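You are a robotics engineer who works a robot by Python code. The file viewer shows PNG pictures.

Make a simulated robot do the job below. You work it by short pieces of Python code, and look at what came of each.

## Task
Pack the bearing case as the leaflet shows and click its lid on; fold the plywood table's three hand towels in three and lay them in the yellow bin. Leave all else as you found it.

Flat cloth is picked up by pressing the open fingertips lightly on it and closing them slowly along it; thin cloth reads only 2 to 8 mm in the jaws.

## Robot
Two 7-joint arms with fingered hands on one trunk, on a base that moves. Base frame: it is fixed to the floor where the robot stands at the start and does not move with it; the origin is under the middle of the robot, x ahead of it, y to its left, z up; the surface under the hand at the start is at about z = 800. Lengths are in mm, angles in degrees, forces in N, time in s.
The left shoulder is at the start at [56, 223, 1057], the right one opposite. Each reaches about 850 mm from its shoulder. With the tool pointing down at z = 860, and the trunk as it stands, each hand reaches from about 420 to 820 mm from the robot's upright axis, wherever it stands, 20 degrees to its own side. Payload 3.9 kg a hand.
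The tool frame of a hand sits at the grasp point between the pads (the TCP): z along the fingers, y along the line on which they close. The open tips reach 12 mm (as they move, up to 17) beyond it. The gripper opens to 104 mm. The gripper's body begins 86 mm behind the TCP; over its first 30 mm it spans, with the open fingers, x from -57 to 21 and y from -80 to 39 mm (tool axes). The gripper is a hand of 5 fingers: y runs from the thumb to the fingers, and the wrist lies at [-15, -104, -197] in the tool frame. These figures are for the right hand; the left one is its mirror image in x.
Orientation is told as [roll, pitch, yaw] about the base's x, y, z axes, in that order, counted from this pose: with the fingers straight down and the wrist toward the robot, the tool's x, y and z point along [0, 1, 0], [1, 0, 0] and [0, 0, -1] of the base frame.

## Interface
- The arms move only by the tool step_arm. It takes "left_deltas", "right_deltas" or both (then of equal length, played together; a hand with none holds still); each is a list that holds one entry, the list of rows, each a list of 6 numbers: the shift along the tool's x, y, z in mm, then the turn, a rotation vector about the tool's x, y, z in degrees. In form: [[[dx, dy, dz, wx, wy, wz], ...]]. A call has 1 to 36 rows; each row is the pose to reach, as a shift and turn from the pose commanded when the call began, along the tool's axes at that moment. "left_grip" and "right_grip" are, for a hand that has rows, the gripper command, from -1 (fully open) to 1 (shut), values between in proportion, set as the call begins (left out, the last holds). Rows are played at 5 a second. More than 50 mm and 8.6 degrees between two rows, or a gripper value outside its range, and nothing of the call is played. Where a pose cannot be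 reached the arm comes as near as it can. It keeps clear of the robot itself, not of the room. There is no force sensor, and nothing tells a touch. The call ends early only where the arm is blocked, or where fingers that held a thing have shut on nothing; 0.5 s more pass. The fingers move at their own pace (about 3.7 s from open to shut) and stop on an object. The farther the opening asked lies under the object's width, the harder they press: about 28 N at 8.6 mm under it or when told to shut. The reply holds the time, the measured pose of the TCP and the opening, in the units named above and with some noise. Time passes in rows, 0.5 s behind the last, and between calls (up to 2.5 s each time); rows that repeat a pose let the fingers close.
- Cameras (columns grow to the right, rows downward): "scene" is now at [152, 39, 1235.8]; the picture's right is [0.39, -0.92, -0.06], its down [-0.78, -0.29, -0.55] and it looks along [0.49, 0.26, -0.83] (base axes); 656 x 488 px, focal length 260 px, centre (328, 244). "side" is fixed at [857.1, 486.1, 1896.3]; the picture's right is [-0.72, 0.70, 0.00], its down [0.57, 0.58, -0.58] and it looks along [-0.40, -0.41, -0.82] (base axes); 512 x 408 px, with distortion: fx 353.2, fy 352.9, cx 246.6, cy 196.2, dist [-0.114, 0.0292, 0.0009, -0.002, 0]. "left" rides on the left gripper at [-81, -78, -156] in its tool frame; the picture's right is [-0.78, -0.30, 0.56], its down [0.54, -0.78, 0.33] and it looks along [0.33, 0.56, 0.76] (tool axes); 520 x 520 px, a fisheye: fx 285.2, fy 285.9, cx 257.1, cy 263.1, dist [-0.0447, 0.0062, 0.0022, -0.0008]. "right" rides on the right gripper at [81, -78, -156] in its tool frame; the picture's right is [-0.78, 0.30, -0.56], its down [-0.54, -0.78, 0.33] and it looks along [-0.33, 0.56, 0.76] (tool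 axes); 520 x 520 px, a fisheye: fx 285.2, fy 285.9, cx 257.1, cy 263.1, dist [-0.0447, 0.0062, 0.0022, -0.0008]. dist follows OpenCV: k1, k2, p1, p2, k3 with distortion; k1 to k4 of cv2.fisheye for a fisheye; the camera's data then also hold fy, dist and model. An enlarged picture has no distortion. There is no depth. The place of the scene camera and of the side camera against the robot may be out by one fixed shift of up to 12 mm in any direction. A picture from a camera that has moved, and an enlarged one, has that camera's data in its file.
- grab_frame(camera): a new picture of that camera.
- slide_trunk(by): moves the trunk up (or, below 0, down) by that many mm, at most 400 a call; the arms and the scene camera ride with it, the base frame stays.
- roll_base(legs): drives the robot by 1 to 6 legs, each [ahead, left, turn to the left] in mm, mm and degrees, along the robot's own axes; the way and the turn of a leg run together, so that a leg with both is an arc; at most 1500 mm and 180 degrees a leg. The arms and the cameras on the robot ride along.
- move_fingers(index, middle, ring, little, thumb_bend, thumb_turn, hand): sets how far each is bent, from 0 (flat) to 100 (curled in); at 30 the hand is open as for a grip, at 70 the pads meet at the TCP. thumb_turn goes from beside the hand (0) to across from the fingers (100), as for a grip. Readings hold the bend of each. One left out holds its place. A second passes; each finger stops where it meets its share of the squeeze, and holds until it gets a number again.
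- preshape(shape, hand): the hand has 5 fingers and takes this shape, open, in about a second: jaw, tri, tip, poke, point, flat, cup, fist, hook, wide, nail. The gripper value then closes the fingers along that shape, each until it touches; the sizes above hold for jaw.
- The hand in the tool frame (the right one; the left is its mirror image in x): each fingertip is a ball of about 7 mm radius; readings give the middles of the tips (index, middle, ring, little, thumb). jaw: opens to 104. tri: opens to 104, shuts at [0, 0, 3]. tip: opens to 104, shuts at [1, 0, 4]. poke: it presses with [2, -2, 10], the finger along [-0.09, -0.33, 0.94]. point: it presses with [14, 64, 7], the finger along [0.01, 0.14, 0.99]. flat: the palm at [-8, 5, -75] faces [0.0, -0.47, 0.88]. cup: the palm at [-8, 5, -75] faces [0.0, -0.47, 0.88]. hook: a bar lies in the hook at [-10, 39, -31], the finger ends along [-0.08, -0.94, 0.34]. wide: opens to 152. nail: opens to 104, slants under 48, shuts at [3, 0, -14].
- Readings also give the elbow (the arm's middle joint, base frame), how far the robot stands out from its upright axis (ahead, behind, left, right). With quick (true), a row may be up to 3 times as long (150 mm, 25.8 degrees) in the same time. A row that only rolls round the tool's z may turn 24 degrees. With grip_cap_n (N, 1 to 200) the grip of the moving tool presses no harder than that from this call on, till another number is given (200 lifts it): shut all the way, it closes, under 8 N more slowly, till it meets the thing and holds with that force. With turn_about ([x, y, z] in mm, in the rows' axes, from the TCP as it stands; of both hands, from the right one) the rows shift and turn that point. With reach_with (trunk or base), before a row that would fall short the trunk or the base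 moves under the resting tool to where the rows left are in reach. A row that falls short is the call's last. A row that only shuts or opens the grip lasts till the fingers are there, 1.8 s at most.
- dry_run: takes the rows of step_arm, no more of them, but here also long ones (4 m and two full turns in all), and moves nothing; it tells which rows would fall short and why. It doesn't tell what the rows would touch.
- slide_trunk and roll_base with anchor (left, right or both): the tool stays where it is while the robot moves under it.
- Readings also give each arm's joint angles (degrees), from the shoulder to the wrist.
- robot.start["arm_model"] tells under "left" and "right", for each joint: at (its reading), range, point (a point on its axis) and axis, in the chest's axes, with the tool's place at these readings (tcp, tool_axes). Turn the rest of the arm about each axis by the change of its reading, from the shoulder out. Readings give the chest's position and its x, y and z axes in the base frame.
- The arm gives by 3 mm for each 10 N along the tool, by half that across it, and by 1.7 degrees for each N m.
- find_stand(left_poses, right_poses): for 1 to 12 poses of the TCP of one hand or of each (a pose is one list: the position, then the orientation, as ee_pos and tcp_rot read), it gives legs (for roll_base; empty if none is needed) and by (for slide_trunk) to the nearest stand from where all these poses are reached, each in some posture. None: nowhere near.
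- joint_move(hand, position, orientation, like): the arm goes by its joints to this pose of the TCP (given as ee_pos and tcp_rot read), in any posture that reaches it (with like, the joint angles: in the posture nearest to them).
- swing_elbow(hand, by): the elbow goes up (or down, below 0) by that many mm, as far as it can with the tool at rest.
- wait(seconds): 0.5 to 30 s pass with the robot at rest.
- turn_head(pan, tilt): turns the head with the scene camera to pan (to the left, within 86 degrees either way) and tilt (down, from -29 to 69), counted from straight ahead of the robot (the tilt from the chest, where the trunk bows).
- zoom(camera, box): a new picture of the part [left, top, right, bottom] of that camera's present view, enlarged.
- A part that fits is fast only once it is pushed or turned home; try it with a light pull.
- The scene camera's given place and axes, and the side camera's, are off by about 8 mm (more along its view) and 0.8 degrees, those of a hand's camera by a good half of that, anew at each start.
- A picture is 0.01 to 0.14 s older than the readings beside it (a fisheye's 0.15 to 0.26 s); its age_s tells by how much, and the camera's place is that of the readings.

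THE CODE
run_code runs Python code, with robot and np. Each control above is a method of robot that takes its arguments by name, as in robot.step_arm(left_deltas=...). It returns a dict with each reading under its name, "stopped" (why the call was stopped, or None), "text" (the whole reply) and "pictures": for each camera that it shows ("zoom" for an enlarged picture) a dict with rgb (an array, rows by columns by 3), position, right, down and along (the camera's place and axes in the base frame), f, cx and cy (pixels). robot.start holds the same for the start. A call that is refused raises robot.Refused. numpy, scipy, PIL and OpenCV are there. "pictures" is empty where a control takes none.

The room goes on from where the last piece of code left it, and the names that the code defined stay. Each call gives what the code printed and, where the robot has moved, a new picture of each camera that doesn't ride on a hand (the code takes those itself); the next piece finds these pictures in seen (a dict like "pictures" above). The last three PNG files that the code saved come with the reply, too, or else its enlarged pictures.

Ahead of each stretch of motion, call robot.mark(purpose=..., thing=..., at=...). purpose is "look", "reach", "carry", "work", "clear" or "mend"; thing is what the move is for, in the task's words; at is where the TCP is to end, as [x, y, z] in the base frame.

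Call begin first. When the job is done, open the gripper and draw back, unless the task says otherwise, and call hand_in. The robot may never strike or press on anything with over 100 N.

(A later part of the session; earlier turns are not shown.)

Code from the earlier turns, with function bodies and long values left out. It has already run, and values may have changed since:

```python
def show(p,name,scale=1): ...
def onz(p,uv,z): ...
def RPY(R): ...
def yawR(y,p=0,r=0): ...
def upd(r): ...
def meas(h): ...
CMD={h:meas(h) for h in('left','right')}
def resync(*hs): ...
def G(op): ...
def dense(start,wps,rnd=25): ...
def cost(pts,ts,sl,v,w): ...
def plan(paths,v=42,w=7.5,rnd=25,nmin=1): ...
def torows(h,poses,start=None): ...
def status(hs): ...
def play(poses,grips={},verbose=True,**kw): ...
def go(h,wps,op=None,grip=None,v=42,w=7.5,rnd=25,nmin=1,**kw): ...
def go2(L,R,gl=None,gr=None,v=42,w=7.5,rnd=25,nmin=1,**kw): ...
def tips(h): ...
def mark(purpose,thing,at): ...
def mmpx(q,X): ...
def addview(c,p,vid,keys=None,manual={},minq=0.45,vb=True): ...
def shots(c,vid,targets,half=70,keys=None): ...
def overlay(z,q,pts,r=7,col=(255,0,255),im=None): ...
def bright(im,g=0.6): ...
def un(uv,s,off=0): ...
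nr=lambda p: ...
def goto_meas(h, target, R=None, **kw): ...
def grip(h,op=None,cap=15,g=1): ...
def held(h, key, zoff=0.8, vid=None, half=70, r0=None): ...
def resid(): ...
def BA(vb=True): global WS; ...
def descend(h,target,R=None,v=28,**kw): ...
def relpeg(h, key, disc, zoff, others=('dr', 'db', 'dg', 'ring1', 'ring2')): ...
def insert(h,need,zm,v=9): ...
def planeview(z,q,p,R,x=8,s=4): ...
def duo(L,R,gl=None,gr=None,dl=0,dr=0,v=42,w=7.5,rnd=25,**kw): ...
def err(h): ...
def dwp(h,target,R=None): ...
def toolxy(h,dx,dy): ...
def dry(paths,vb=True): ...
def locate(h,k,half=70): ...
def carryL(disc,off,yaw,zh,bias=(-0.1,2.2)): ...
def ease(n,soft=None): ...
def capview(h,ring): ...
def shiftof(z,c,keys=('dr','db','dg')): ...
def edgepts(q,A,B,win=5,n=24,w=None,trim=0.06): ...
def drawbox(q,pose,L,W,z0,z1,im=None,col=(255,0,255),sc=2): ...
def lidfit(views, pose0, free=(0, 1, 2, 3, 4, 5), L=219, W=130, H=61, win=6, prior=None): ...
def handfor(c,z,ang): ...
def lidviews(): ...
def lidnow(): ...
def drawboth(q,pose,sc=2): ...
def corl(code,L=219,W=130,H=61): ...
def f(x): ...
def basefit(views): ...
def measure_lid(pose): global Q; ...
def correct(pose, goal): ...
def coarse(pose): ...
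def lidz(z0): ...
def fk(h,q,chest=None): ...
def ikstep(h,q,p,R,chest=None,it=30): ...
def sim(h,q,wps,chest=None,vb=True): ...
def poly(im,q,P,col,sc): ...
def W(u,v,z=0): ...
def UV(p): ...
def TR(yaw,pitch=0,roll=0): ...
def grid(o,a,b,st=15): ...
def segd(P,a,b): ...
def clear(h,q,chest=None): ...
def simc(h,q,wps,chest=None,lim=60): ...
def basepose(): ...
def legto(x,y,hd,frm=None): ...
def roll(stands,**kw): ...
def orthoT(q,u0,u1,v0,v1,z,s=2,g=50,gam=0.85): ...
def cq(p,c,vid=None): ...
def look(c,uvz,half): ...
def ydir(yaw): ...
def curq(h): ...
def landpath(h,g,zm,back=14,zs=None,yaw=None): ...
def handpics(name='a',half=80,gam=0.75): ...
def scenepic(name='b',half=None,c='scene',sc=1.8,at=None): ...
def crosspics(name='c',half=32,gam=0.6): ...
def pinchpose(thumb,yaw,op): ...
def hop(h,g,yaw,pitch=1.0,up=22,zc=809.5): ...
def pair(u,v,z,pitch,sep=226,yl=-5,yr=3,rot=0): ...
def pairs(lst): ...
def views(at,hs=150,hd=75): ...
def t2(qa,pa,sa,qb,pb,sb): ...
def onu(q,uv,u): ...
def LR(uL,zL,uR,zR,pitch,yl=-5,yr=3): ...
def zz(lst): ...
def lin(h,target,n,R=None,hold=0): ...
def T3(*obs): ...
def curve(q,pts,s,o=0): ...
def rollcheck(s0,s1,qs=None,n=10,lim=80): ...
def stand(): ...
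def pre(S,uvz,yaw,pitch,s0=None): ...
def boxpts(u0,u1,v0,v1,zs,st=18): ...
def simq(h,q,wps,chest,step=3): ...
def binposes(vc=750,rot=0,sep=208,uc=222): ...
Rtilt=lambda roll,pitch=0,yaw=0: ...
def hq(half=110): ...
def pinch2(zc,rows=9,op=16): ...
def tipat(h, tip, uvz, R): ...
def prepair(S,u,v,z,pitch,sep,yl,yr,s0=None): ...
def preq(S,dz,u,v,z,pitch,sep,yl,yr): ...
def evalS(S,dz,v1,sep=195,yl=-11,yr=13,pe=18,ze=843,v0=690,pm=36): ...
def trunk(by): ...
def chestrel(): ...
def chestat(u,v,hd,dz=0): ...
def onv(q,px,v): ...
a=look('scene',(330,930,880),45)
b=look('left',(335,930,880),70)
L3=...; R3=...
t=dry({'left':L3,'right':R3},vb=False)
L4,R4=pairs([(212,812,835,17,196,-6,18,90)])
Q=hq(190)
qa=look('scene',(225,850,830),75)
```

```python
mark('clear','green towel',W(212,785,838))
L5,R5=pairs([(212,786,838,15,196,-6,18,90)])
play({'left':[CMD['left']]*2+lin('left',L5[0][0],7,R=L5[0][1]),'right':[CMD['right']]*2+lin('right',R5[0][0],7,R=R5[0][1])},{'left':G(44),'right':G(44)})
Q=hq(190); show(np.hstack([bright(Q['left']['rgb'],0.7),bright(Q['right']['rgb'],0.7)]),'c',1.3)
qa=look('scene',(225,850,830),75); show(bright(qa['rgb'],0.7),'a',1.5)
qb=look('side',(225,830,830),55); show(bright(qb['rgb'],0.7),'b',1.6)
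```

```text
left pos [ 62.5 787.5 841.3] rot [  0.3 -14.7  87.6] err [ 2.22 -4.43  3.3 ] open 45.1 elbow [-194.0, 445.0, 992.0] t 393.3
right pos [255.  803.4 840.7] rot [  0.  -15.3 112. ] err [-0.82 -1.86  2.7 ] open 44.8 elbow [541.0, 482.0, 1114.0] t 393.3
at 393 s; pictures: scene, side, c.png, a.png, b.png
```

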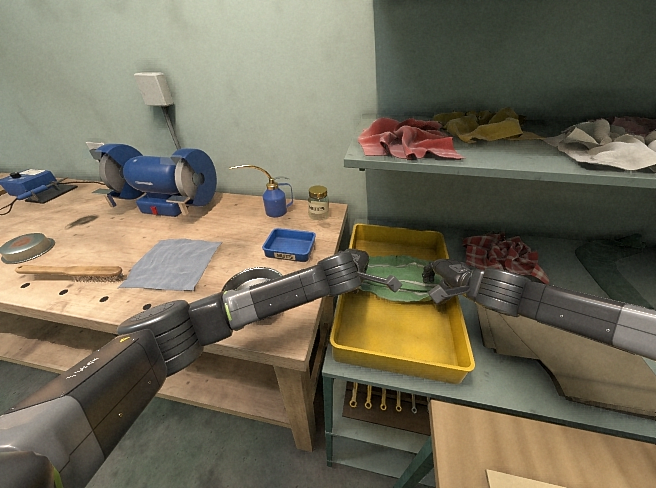

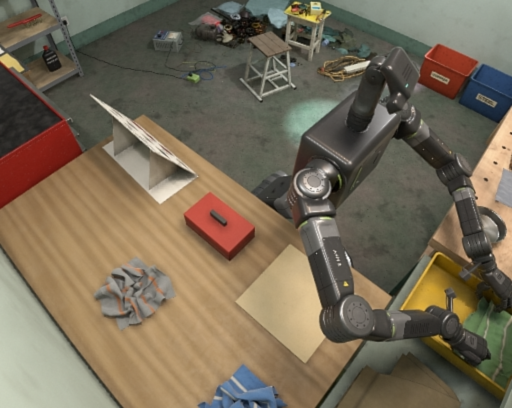

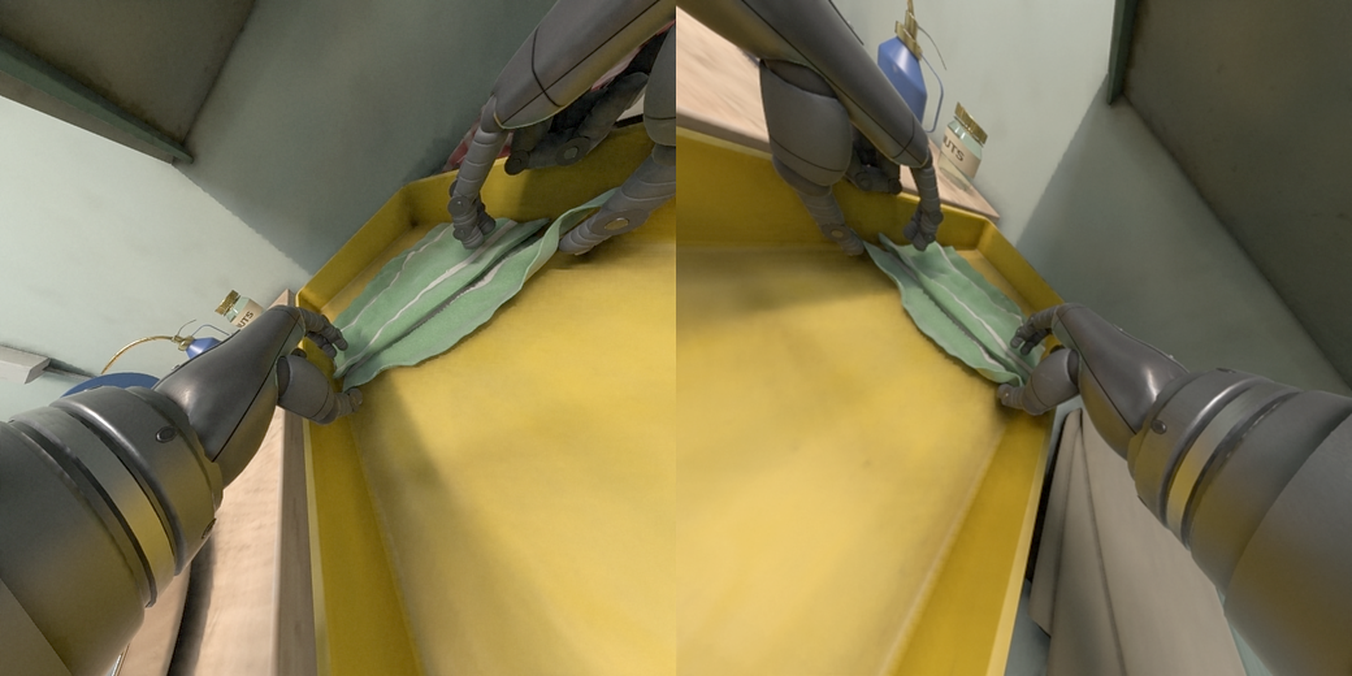

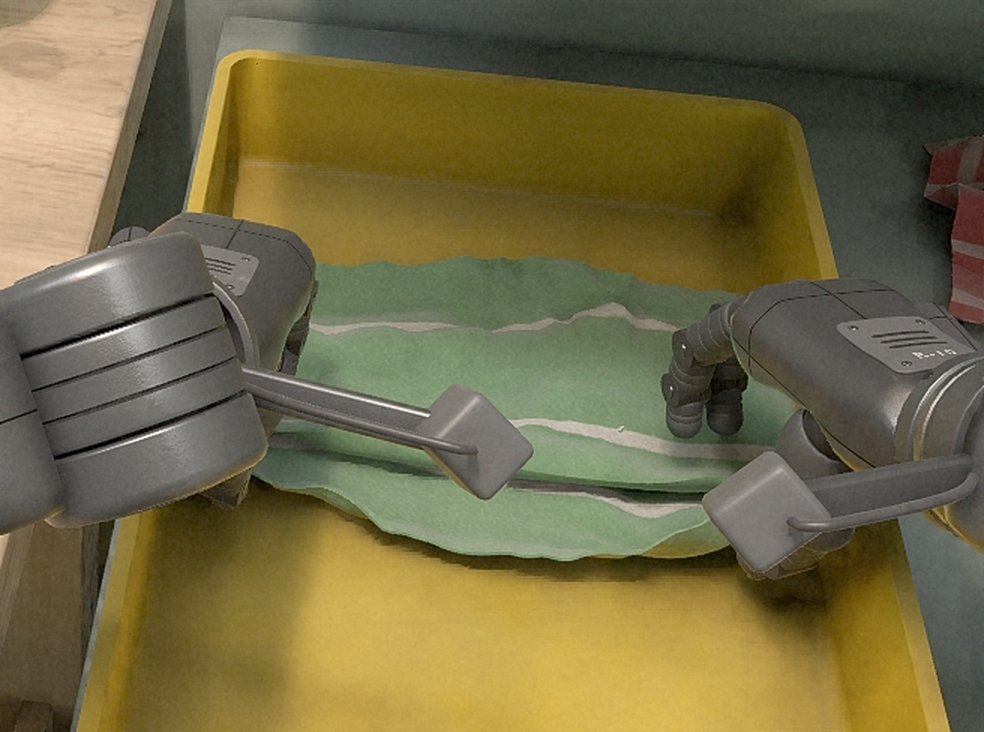

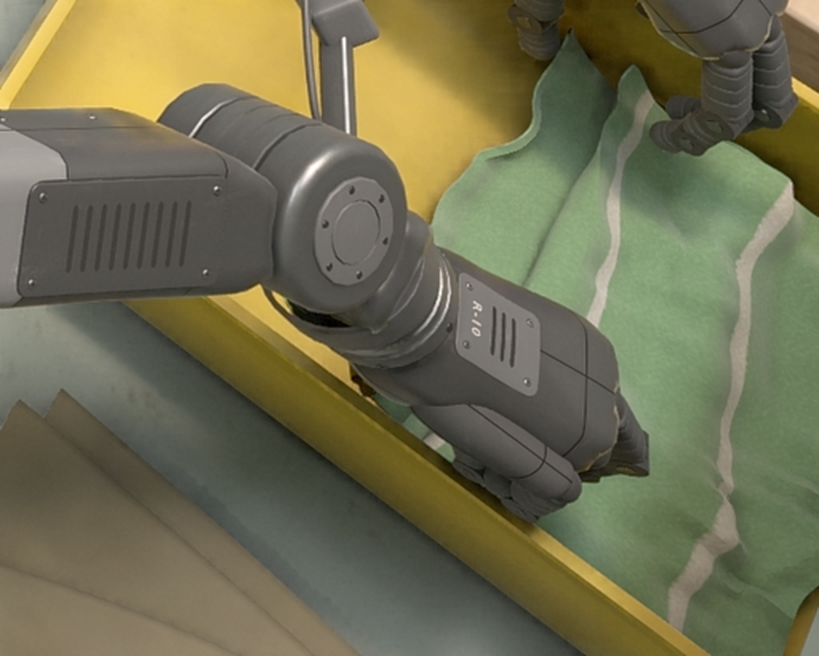

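```python
for nm,px in [('B edge L',(330,266)),('B edge M',(520,257)),('B edge R',(720,290)),('st1 L',(330,329)),('st1 M',(520,326)),('st1 R',(660,325)),('st2 M',(540,424)),('st2 R',(720,450)),('fold L',(300,450)),('fold M',(540,480)),('fold R',(690,491)),('st5 R',(640,508)),('T edge L',(290,487)),('T edge L2',(385,532)),('T edge M',(540,558)),('T edge R',(680,535))]:
    print(nm,[UV(onz(qa,np.array(px)/1.5,z)).round()[:2] for z in (808,820,832)])
for nm,px in [('T corner L',(571,33)),('fold L end',(630,67)),('st2 L',(648,95)),('st1 L',(788,190)),('T edge M',(435,210)),('fold M',(530,280))]:
    print(nm,[UV(onz(qb,np.array(px)/1.6,z)).round()[:2] for z in (808,820,832)])
a=look('left',(260,790,820),70); b=look('right',(190,790,820),70)
show(np.hstack([bright(a['rgb'],0.7),bright(b['rgb'],0.7)]),'c',1.3)
```

```text
B edge L [array([151., 921.]), array([151., 907.]), array([151., 893.])]
B edge M [array([242., 945.]), array([240., 930.]), array([238., 916.])]
B edge R [array([335., 938.]), array([331., 923.]), array([327., 909.])]
st1 L [array([154., 876.]), array([154., 864.]), array([154., 851.])]
st1 M [array([241., 895.]), array([239., 881.]), array([237., 868.])]
st1 R [array([305., 907.]), array([301., 894.]), array([298., 880.])]
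st2 M [array([249., 833.]), array([246., 821.]), array([244., 809.])]
st2 R [array([324., 832.]), array([320., 820.]), array([316., 808.])]
fold L [array([147., 798.]), array([147., 787.]), array([146., 776.])]
fold M [array([248., 800.]), array([245., 789.]), array([243., 777.])]
fold R [array([309., 805.]), array([305., 794.]), array([302., 783.])]
st5 R [array([288., 792.]), array([285., 781.]), array([282., 770.])]
T edge L [array([144., 776.]), array([144., 766.]), array([144., 755.])]
T edge L2 [array([185., 759.]), array([184., 749.]), array([183., 739.])]
T edge M [array([246., 757.]), array([244., 747.]), array([242., 737.])]
T edge R [array([303., 780.]), array([299., 769.]), array([296., 759.])]
T corner L [array([ 78., 770.]), array([ 87., 766.]), array([ 95., 763.])]
fold L end [array([ 75., 798.]), array([ 84., 794.]), array([ 93., 790.])]
st2 L [array([ 84., 810.]), array([ 93., 806.]), array([101., 801.])]
st1 L [array([ 85., 876.]), array([ 94., 871.]), array([103., 866.])]
T edge M [array([210., 753.]), array([217., 749.]), array([224., 746.])]
fold M [array([211., 799.]), array([219., 795.]), array([226., 791.])]
at 393 s; pictures: c.png
```

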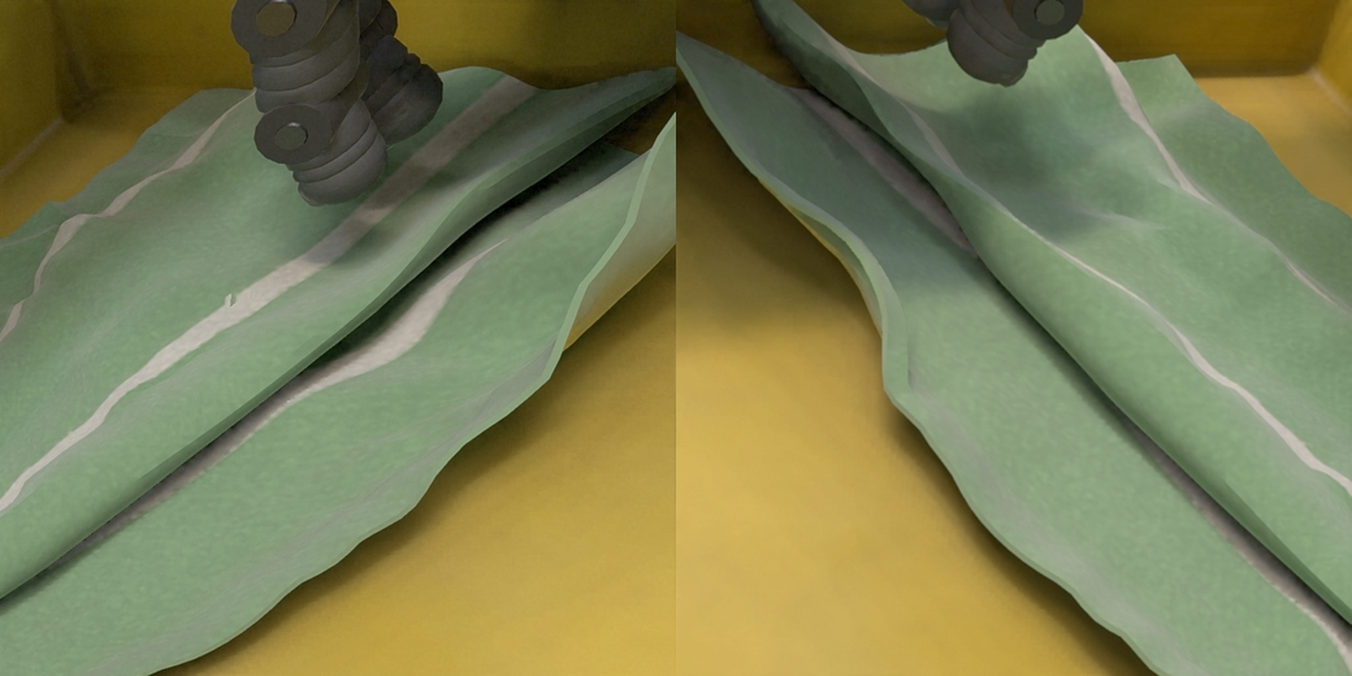

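```python
mark('mend','green towel',W(224,803,845))
L6,R6=pairs([(212,764,842,13,196,-7,18,90),(218,768,878,8,190,-13,18,90),(223,803,872,3,184,-18,18,90),(223,803,850,2,182,-18,18,90)])
simc('left',curq('left'),L6,lim=40); simc('right',curq('right'),R6,lim=40);
t=dry({'left':L6+pairs([(223,803,820,2,182,-18,18,90)])[0],'right':R6+pairs([(223,803,820,2,182,-18,18,90)])[1]},vb=False); print(t)
```

```text
l [114. 764. 842.] err 0/0 0 elb [-171.  454.  991.] q [ 58  23 -68  90  16 -67  60] {'bin': (4, 'palm'), 'bench2': (16, 'palm'), 'items': (13, 'fore')}
l [123. 768. 878.] err 0/0 0 elb [-168.  472. 1019.] q [ 64  23 -66  88  30 -68  49] {'bin': (7, 'palm'), 'bench2': (20, 'palm'), 'items': (19, 'fore')}
l [131. 803. 872.] err 0/0 0 elb [-137.  490. 1037.] q [ 68  17 -66  72  40 -63  36] {'bin': (19, 'thumb'), 'items': (35, 'elbow')}
l [132. 803. 850.] err 0/0 0 elb [-131.  488. 1030.] q [ 67  16 -67  69  40 -61  35] {'bin': (20, 'palm'), 'bench2': (38, 'palm'), 'items': (34, 'elbow')}
r [310. 764. 842.] err 0/0 0 elb [ 582.  442. 1119.] q [  85   40 -106   91 -146   35 -113] {'bin': (3, 'palm')}
r [313. 768. 878.] err 0/0 0 elb [ 575.  450. 1156.] q [  93   38 -109   90 -128   37 -124] {'bin': (7, 'thumb')}
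r [315. 803. 872.] err 0/0 0 elb [ 542.  472. 1160.] q [  94   31 -110   76 -110   36 -140] {'bin': (7, 'thumb')}
r [314. 803. 850.] err 0/0 0 elb [ 535.  475. 1149.] q [  92   30 -111   73 -110   35 -140] {'bin': (6, 'thumb')}
every row is in reach
left fingertips at the last pose, as now bent (base frame): [[95.0, 832.0, 820.0], [77.0, 836.0, 820.0], [53.0, 803.0, 878.0], [41.0, 805.0, 885.0], [72.0, 777.0, 819.0]]
right fingertips at the last pose, as now bent (base frame): [[238.0, 844.0, 820.0], [255.0, 851.0, 820.0], [284.0, 822.0, 878.0], [296.0, 825.0, 885.0], [269.0, 793.0, 819.0]]
at 393 s; pictures: scene, side
```

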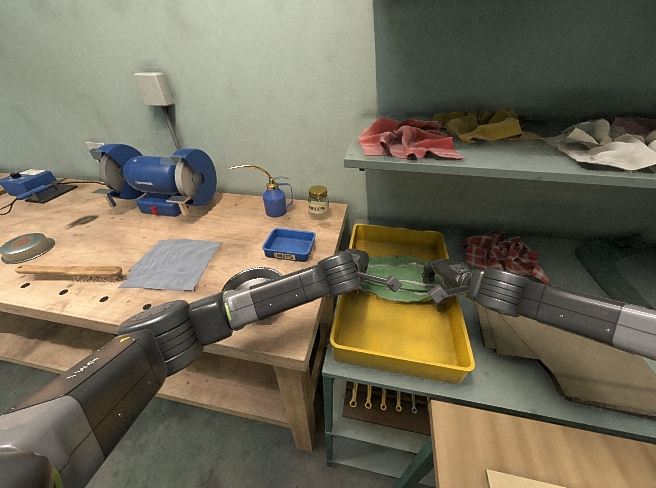

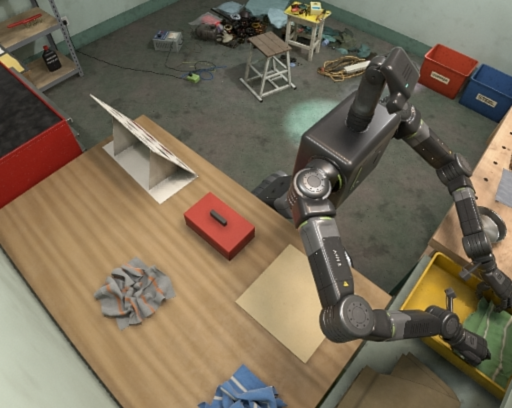

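```python
go2(L6,R6,gl=G(37),gr=G(37),v=24,w=6,rnd=12)
Q=hq(110); show(np.hstack([bright(Q['left']['rgb'],0.7),bright(Q['right']['rgb'],0.7)]),'c',1.3)
qa=look('scene',(225,850,830),75); show(bright(qa['rgb'],0.7),'a',1.5)
X={'left':look('left',(300,800,835),75),'right':look('right',(140,800,835),75)}
show(np.hstack([bright(X['left']['rgb'],0.7),bright(X['right']['rgb'],0.7)]),'b',1.3)
for h in CMD: print(h,np.round([UV(t) for t in tips(h)],0).tolist())
```

```text
left pos [ 79.5 806.3 853.3] rot [ 0.  -1.8 75.6] err [ 2.42 -3.82  3.3 ] open 35.9 elbow [-166.0, 476.0, 1031.0] t 395.1
right pos [258.8 820.7 853. ] rot [  0.2  -2.3 112.1] err [ 0.14 -1.8   3.  ] open 35.9 elbow [503.0, 507.0, 1154.0] t 395.1
left [[150.0, 821.0, 851.0], [134.0, 827.0, 850.0], [107.0, 797.0, 908.0], [96.0, 801.0, 915.0], [127.0, 774.0, 850.0]]
right [[297.0, 823.0, 850.0], [314.0, 828.0, 850.0], [341.0, 801.0, 907.0], [352.0, 803.0, 915.0], [322.0, 777.0, 849.0]]
at 395 s; pictures: scene, side, c.png, a.png, b.png
```

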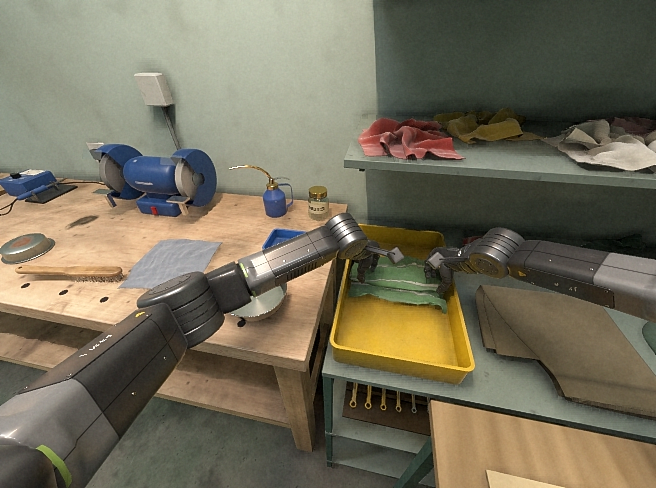

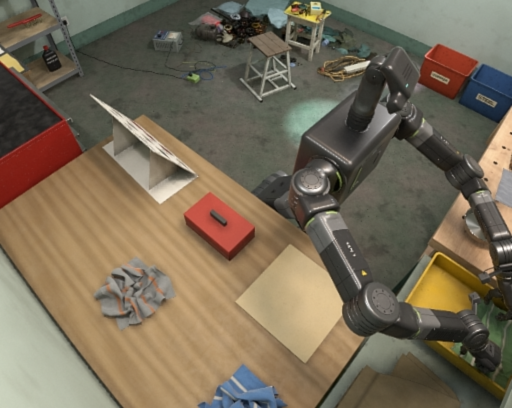

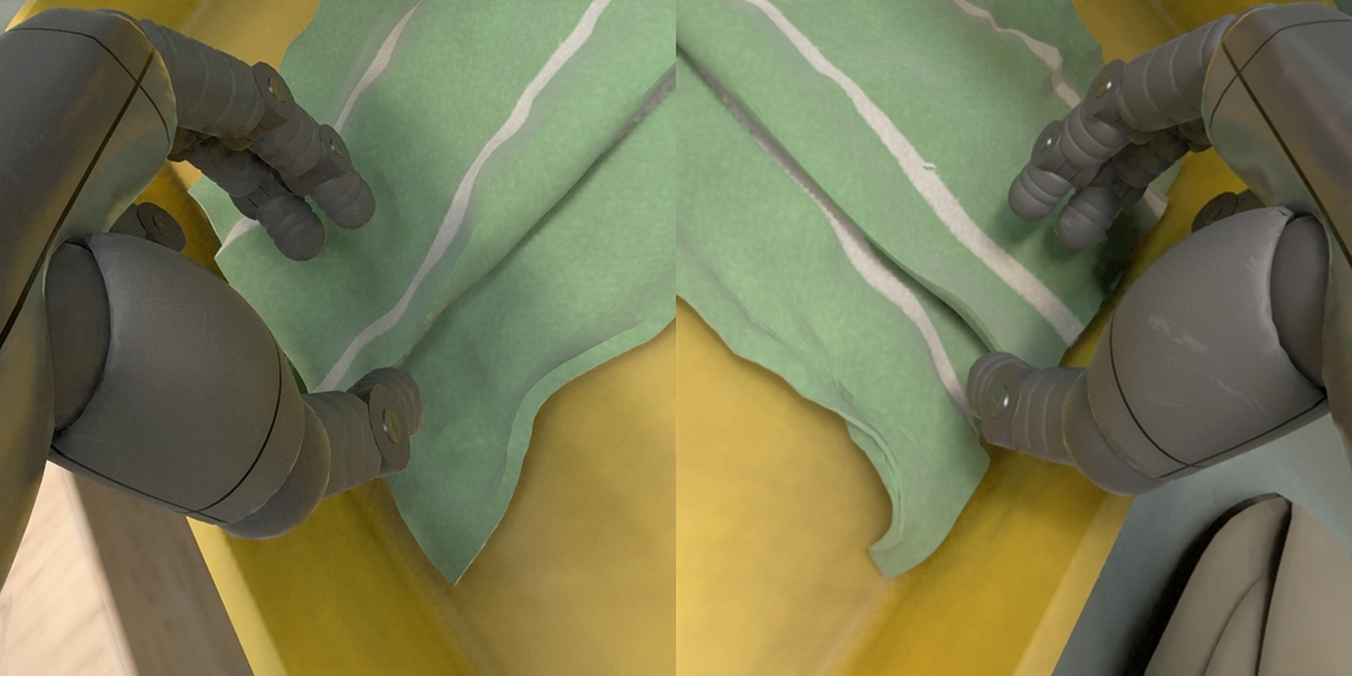

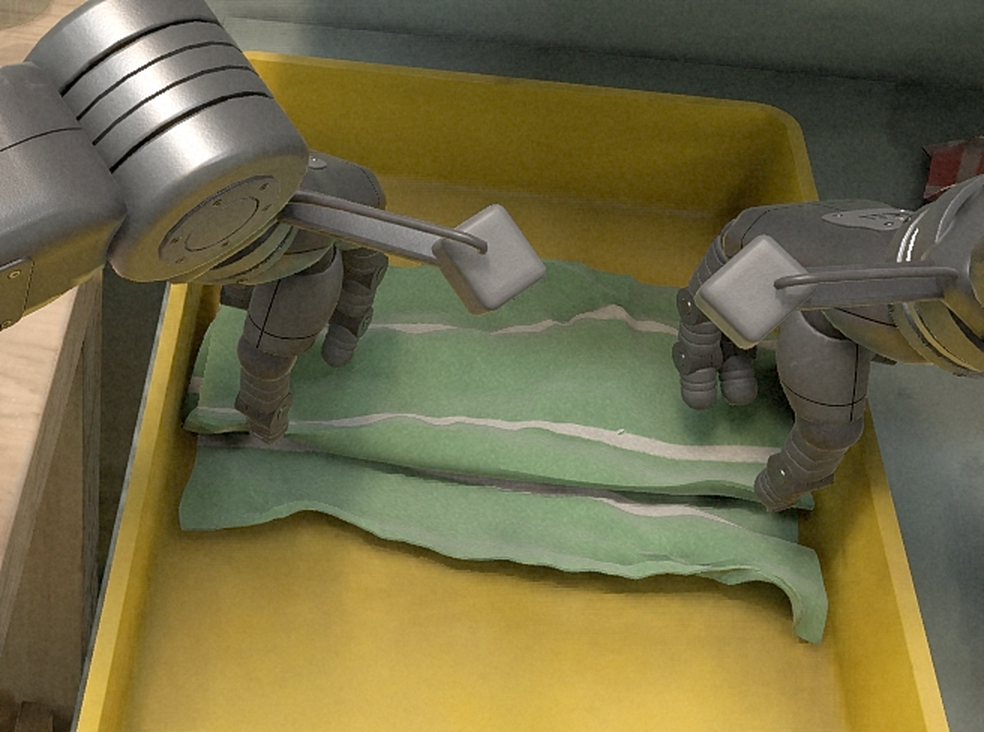

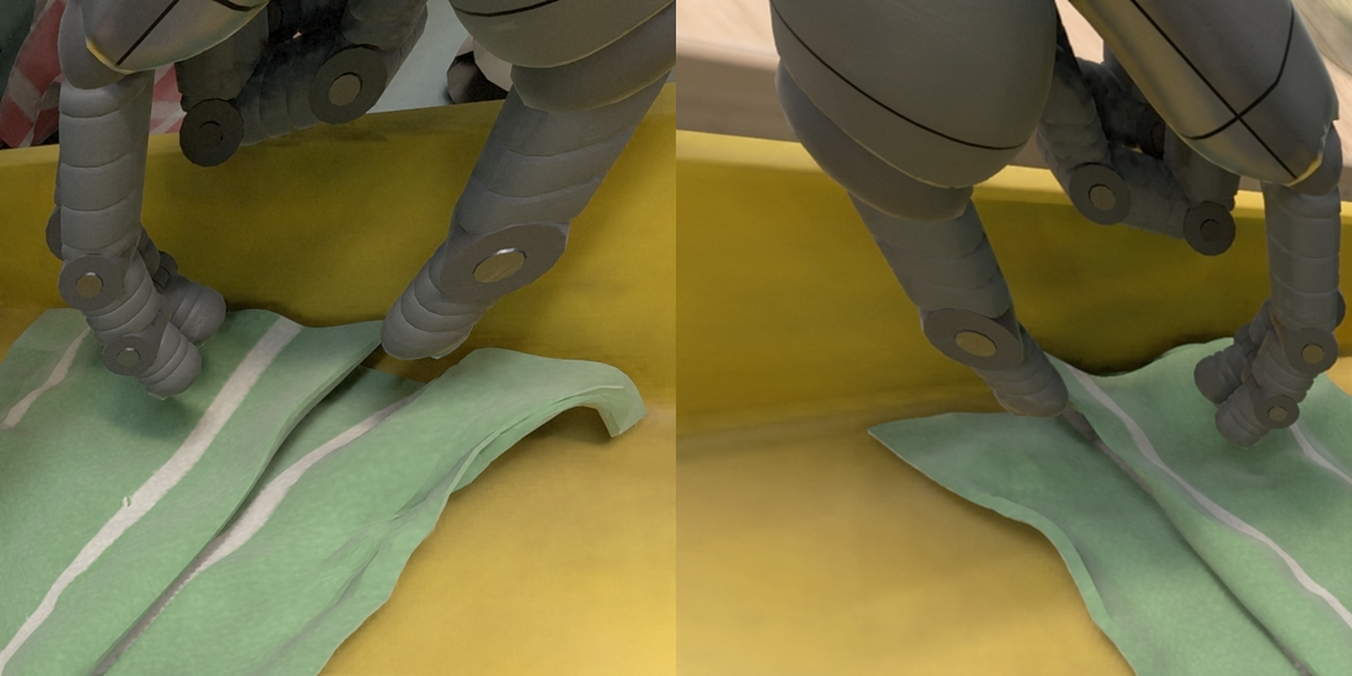

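```python
print('mark on st2'); T3((Q['right'],(928,166),1.3,676),(X['left'],(126,502),1.3,0),(qa,(621,431),1.5,0))
print('T corner L'); T3((Q['left'],(457,583),1.3,0),(X['right'],(868,431),1.3,676),(qa,(183,530),1.5,0))
print('T corner R'); T3((Q['right'],(888,577),1.3,676),(X['left'],(645,415),1.3,0),(qa,(820,641),1.5,0))
def onuu(q,px,u):
    a=UV(onz(q,px,800)); b=UV(onz(q,px,900)); t=(u-a[0])/(b[0]-a[0]); return a+(b-a)*t
print('ring PIP R',onuu(X['left'],un((212,165),1.3,0),337).round(),' L',onuu(X['right'],un((1210,255),1.3,676),112).round())
for z in (812,818,824):
    print(z,'fold L',[UV(onz(Q['left'],un(p,1.3,0),z)).round()[:2].tolist() for p in [(405,360),(440,312),(500,262),(600,155)]],'fold R',[UV(onz(Q['right'],un(p,1.3,676),z)).round()[:2].tolist() for p in [(990,345),(940,295),(880,245),(760,130)]])
    print('   cross L',[UV(onz(X['right'],un(p,1.3,676),z)).round()[:2].tolist() for p in [(1100,442),(1150,490),(1200,555)]],'cross R',[UV(onz(X['left'],un(p,1.3,0),z)).round()[:2].tolist() for p in [(340,385),(285,450),(230,520)]])
    print('   scene',[UV(onz(qa,un(p,1.5,0),z)).round()[:2].tolist() for p in [(240,432),(320,448),(690,492),(750,497)]])
```

```text
mark on st2
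[276.5 827.1 817.7] [2.7, 1.5, 4.0]
T corner L
[100.9 744.7 813.2] [1.7, 1.9, 3.1]
T corner R
[349.4 739.7 803. ] [2.5, 1.6, 3.4]
ring PIP R [337. 837. 878.]  L [112. 839. 876.]
812 fold L [[124.0, 796.0], [141.0, 798.0], [164.0, 795.0], [205.0, 795.0]] fold R [[328.0, 804.0], [306.0, 803.0], [282.0, 800.0], [234.0, 797.0]]
   cross L [[117.0, 799.0], [139.0, 801.0], [168.0, 797.0]] cross R [[335.0, 800.0], [311.0, 799.0], [284.0, 796.0]]
   scene [[120.0, 801.0], [155.0, 798.0], [308.0, 802.0], [332.0, 804.0]]
818 fold L [[126.0, 793.0], [143.0, 796.0], [165.0, 792.0], [204.0, 792.0]] fold R [[326.0, 801.0], [304.0, 800.0], [281.0, 797.0], [235.0, 794.0]]
   cross L [[121.0, 796.0], [143.0, 797.0], [171.0, 794.0]] cross R [[330.0, 797.0], [306.0, 796.0], [281.0, 794.0]]
   scene [[120.0, 796.0], [155.0, 793.0], [306.0, 796.0], [330.0, 798.0]]
824 fold L [[128.0, 791.0], [144.0, 793.0], [165.0, 790.0], [204.0, 789.0]] fold R [[324.0, 797.0], [303.0, 797.0], [281.0, 793.0], [236.0, 791.0]]
   cross L [[126.0, 793.0], [147.0, 794.0], [174.0, 791.0]] cross R [[325.0, 794.0], [302.0, 793.0], [278.0, 791.0]]
   scene [[121.0, 790.0], [154.0, 787.0], [304.0, 791.0], [328.0, 792.0]]
at 395 s; pictures: none, as the robot has not moved
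```

```python
Lw=[(W(137,812,835),TR(70,1)),(W(137,812,817),TR(70,1))]; Rw=[(W(308,811,835),TR(110,1)),(W(308,811,817),TR(110,1))]
t=dry({'left':Lw,'right':Rw},vb=False); print(t[:150])
if 'every row' in t:
    go2(Lw,Rw,v=12,w=4,rnd=5)
    for h in CMD: print(h,np.round([UV(t) for t in tips(h)],0).tolist())
    Q=hq(110); show(np.hstack([bright(Q['left']['rgb'],0.7),bright(Q['right']['rgb'],0.7)]),'c',1.3)
    X={'left':look('left',(310,810,835),70),'right':look('right',(135,810,835),70)}
    show(np.hstack([bright(X['left']['rgb'],0.7),bright(X['right']['rgb'],0.7)]),'b',1.3)
```

```text
every row is in reach
left fingertips at the last pose, as now bent (base frame): [[98.0, 838.0, 816.0], [82.0, 843.0, 816.0], [57.0, 815.0, 875.0], [
left pos [ 83.5 815.1 819.7] rot [ 0.2 -0.6 73.7] err [ 2.05 -4.34  2.7 ] open 35.9 elbow [-149.0, 477.0, 1023.0] t 396.6
right pos [251.6 828.6 820.1] rot [  0.   -1.2 114.1] err [-0.53 -1.47  3.1 ] open 35.9 elbow [482.0, 514.0, 1137.0] t 396.6
left [[155.0, 829.0, 816.0], [139.0, 836.0, 816.0], [112.0, 808.0, 874.0], [102.0, 811.0, 882.0], [130.0, 783.0, 817.0]]
right [[290.0, 831.0, 817.0], [307.0, 837.0, 817.0], [334.0, 811.0, 876.0], [345.0, 814.0, 882.0], [316.0, 785.0, 817.0]]
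at 397 s; pictures: scene, side, c.png, b.png
```

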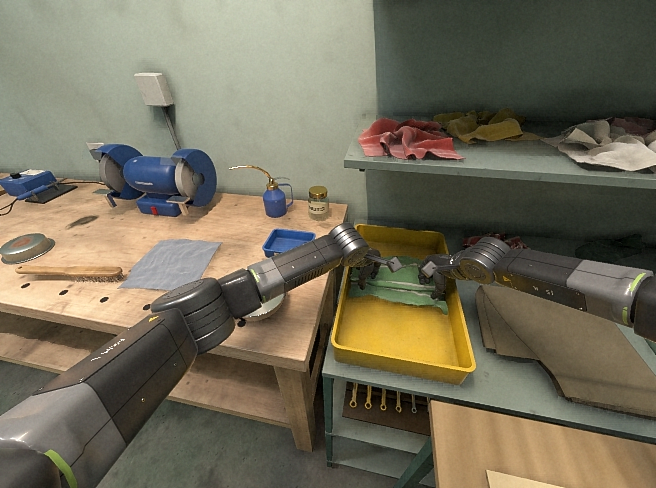

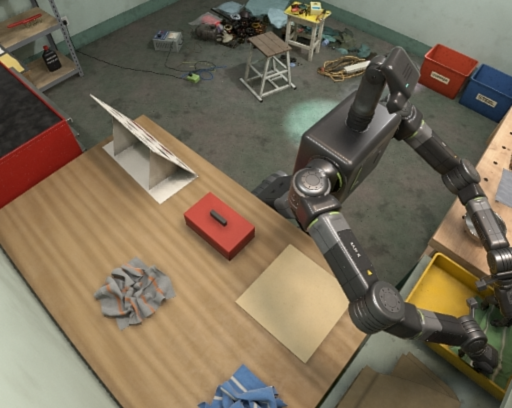

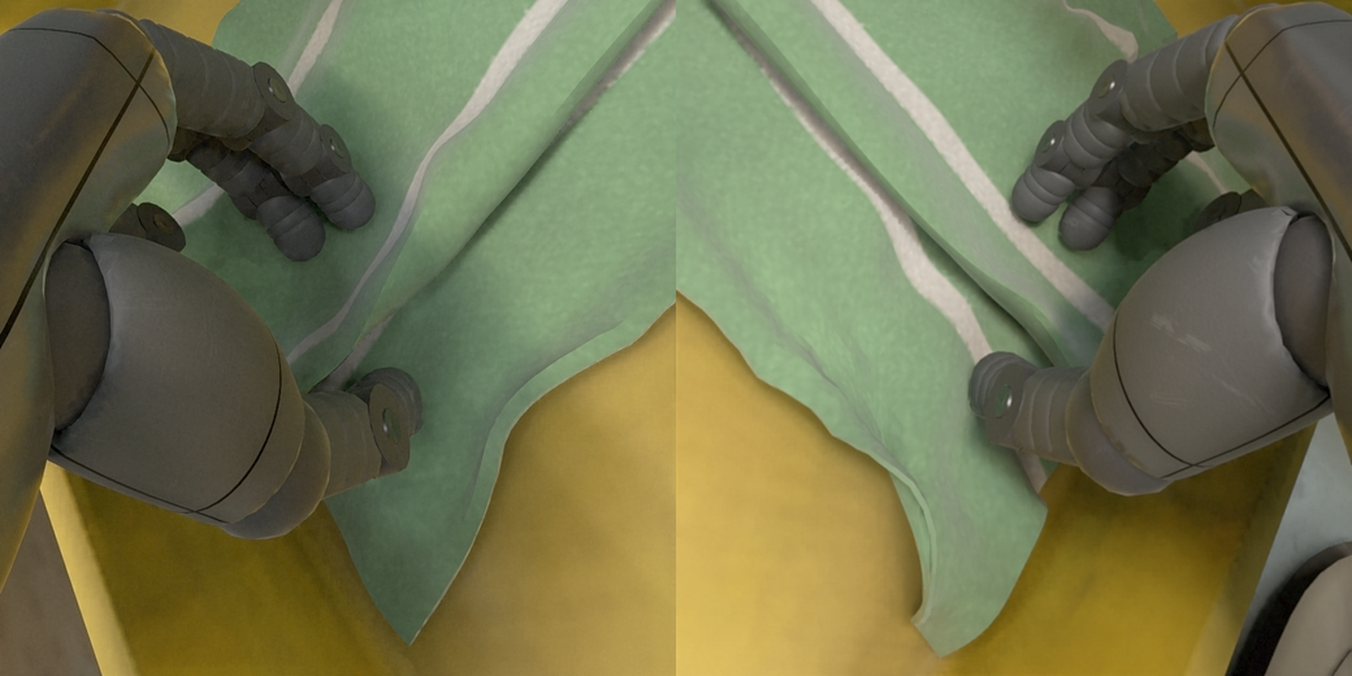

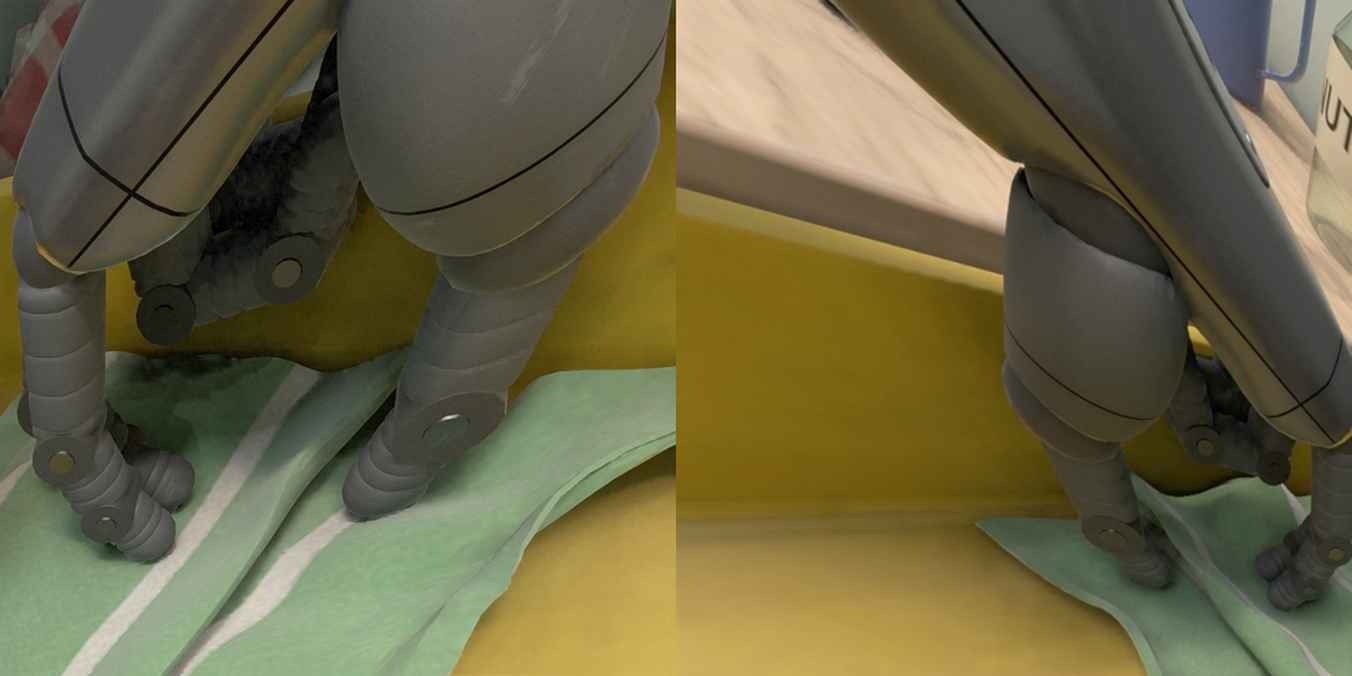

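```python
play({h:[CMD[h]]*8 for h in CMD},{h:1 for h in CMD},grip_cap_n=14)
for h in CMD: print(h,np.round([UV(t) for t in tips(h)],0).tolist())
Q=hq(110); show(np.hstack([bright(Q['left']['rgb'],0.7),bright(Q['right']['rgb'],0.7)]),'c',1.3)
X={'left':look('left',(310,810,835),70),'right':look('right',(135,810,835),50)}
show(np.hstack([bright(X['left']['rgb'],0.7),bright(X['right']['rgb'],0.7)]),'b',1.3)
```

```text
left pos [ 83.8 815.1 820.6] rot [ 0.1 -0.6 73.7] err [ 2.35 -4.34  3.6 ] open 0.0 elbow [-149.0, 477.0, 1023.0] t 400.4
right pos [251.4 828.4 820.6] rot [  0.2  -1.3 114.1] err [-0.73 -1.67  3.6 ] open 0.0 elbow [482.0, 514.0, 1137.0] t 400.4
left [[149.0, 807.0, 816.0], [132.0, 814.0, 817.0], [114.0, 812.0, 887.0], [102.0, 813.0, 891.0], [135.0, 798.0, 816.0]]
right [[298.0, 807.0, 817.0], [315.0, 815.0, 815.0], [333.0, 813.0, 886.0], [345.0, 815.0, 891.0], [312.0, 802.0, 816.0]]
at 400 s; pictures: scene, side, c.png, b.png
```

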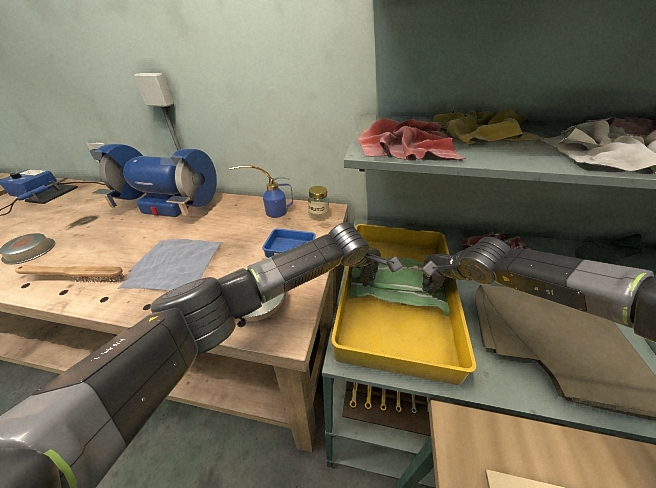

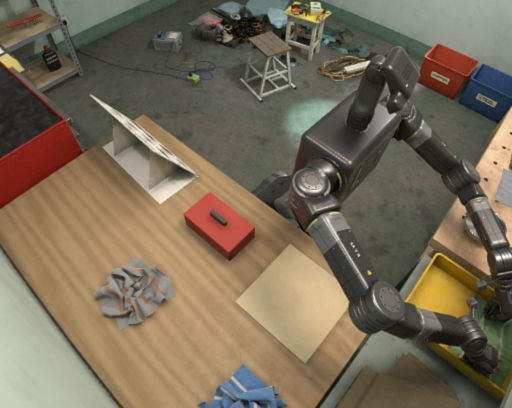

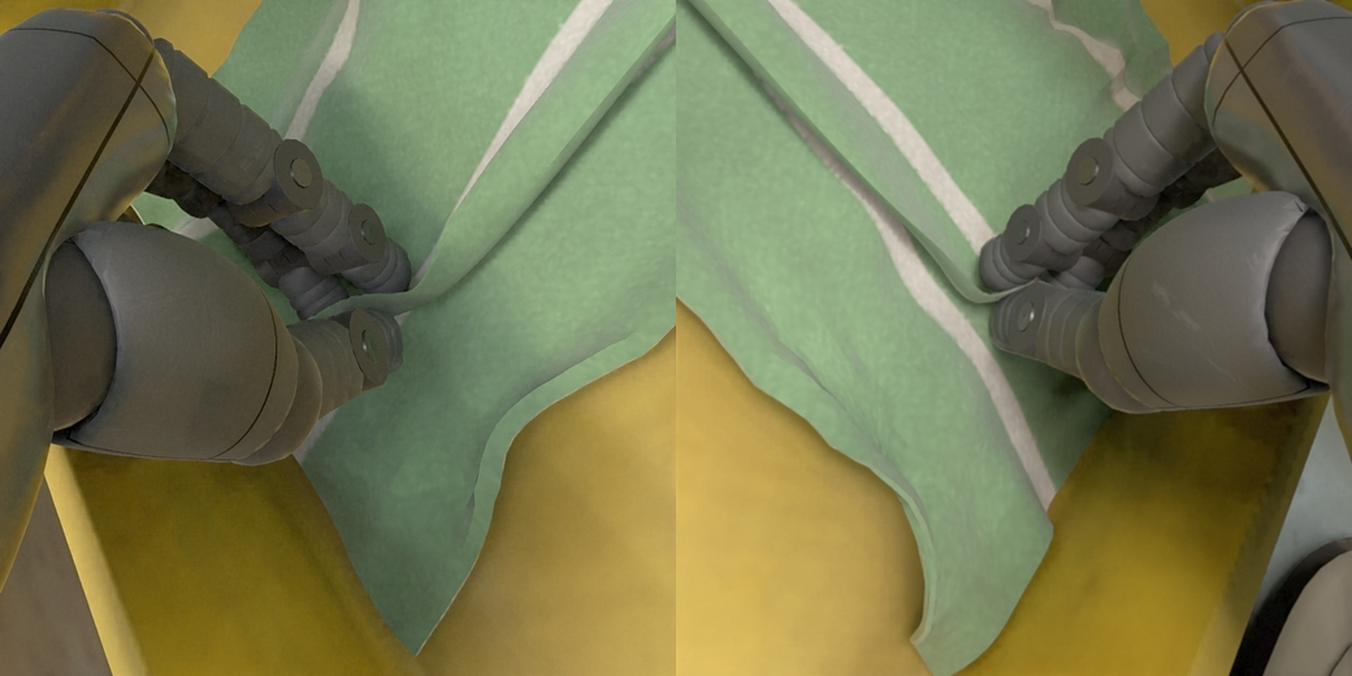

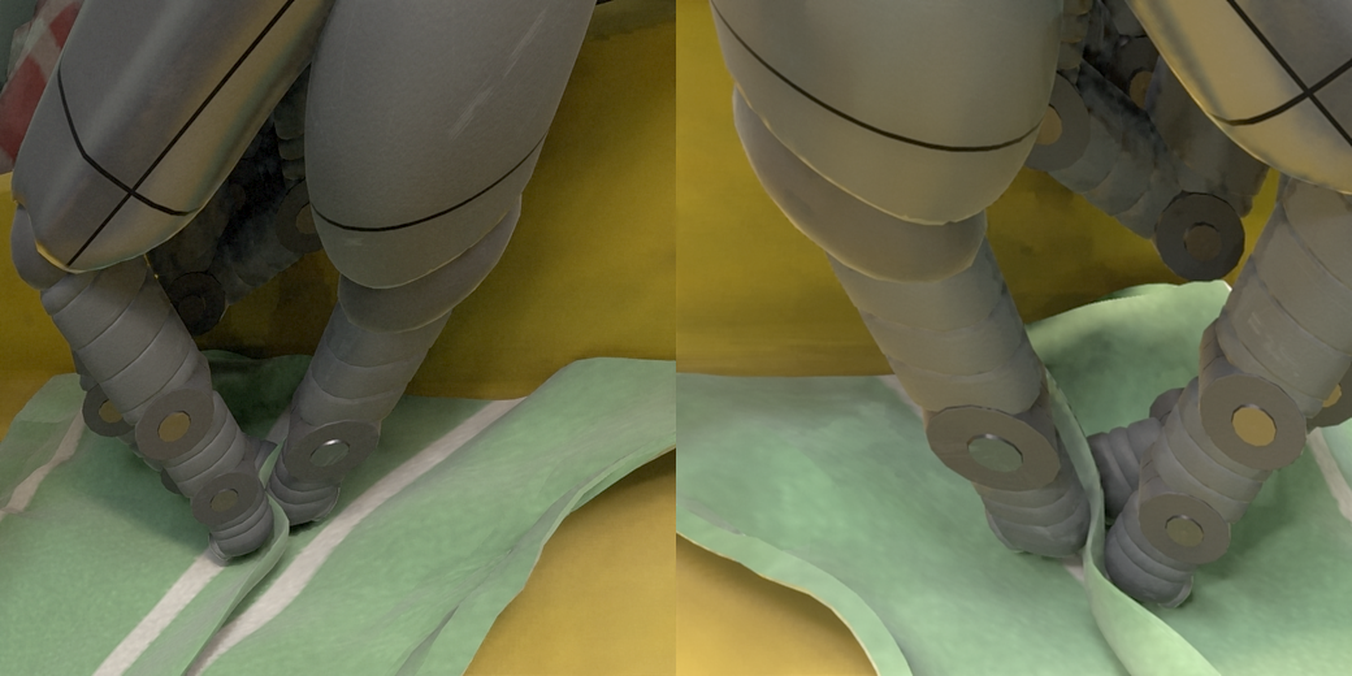

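```python
mark('work','green towel',W(222,760,822))
go2([(W(136,812,878),TR(72,6))],[(W(309,811,878),TR(108,6))],v=20,w=4,rnd=0,grip_cap_n=20)
Q=hq(150); show(np.hstack([bright(Q['left']['rgb'],0.7),bright(Q['right']['rgb'],0.7)]),'c',1.3)
qa=look('scene',(225,830,830),75); show(bright(qa['rgb'],0.7),'a',1.5)
qb=look('side',(225,830,830),55); show(bright(qb['rgb'],0.7),'b',1.6)
```

```text
left pos [ 83.  815.5 880.6] rot [ 0.1 -5.6 75.8] err [ 2.54 -3.87  2.6 ] open 0.0 elbow [-168.0, 477.0, 1035.0] t 401.9
right pos [250.9 828.2 880.7] rot [  0.3  -6.3 112.1] err [-2.22 -1.94  2.7 ] open 0.0 elbow [507.0, 505.0, 1166.0] t 401.9
at 402 s; pictures: scene, side, c.png, a.png, b.png
```

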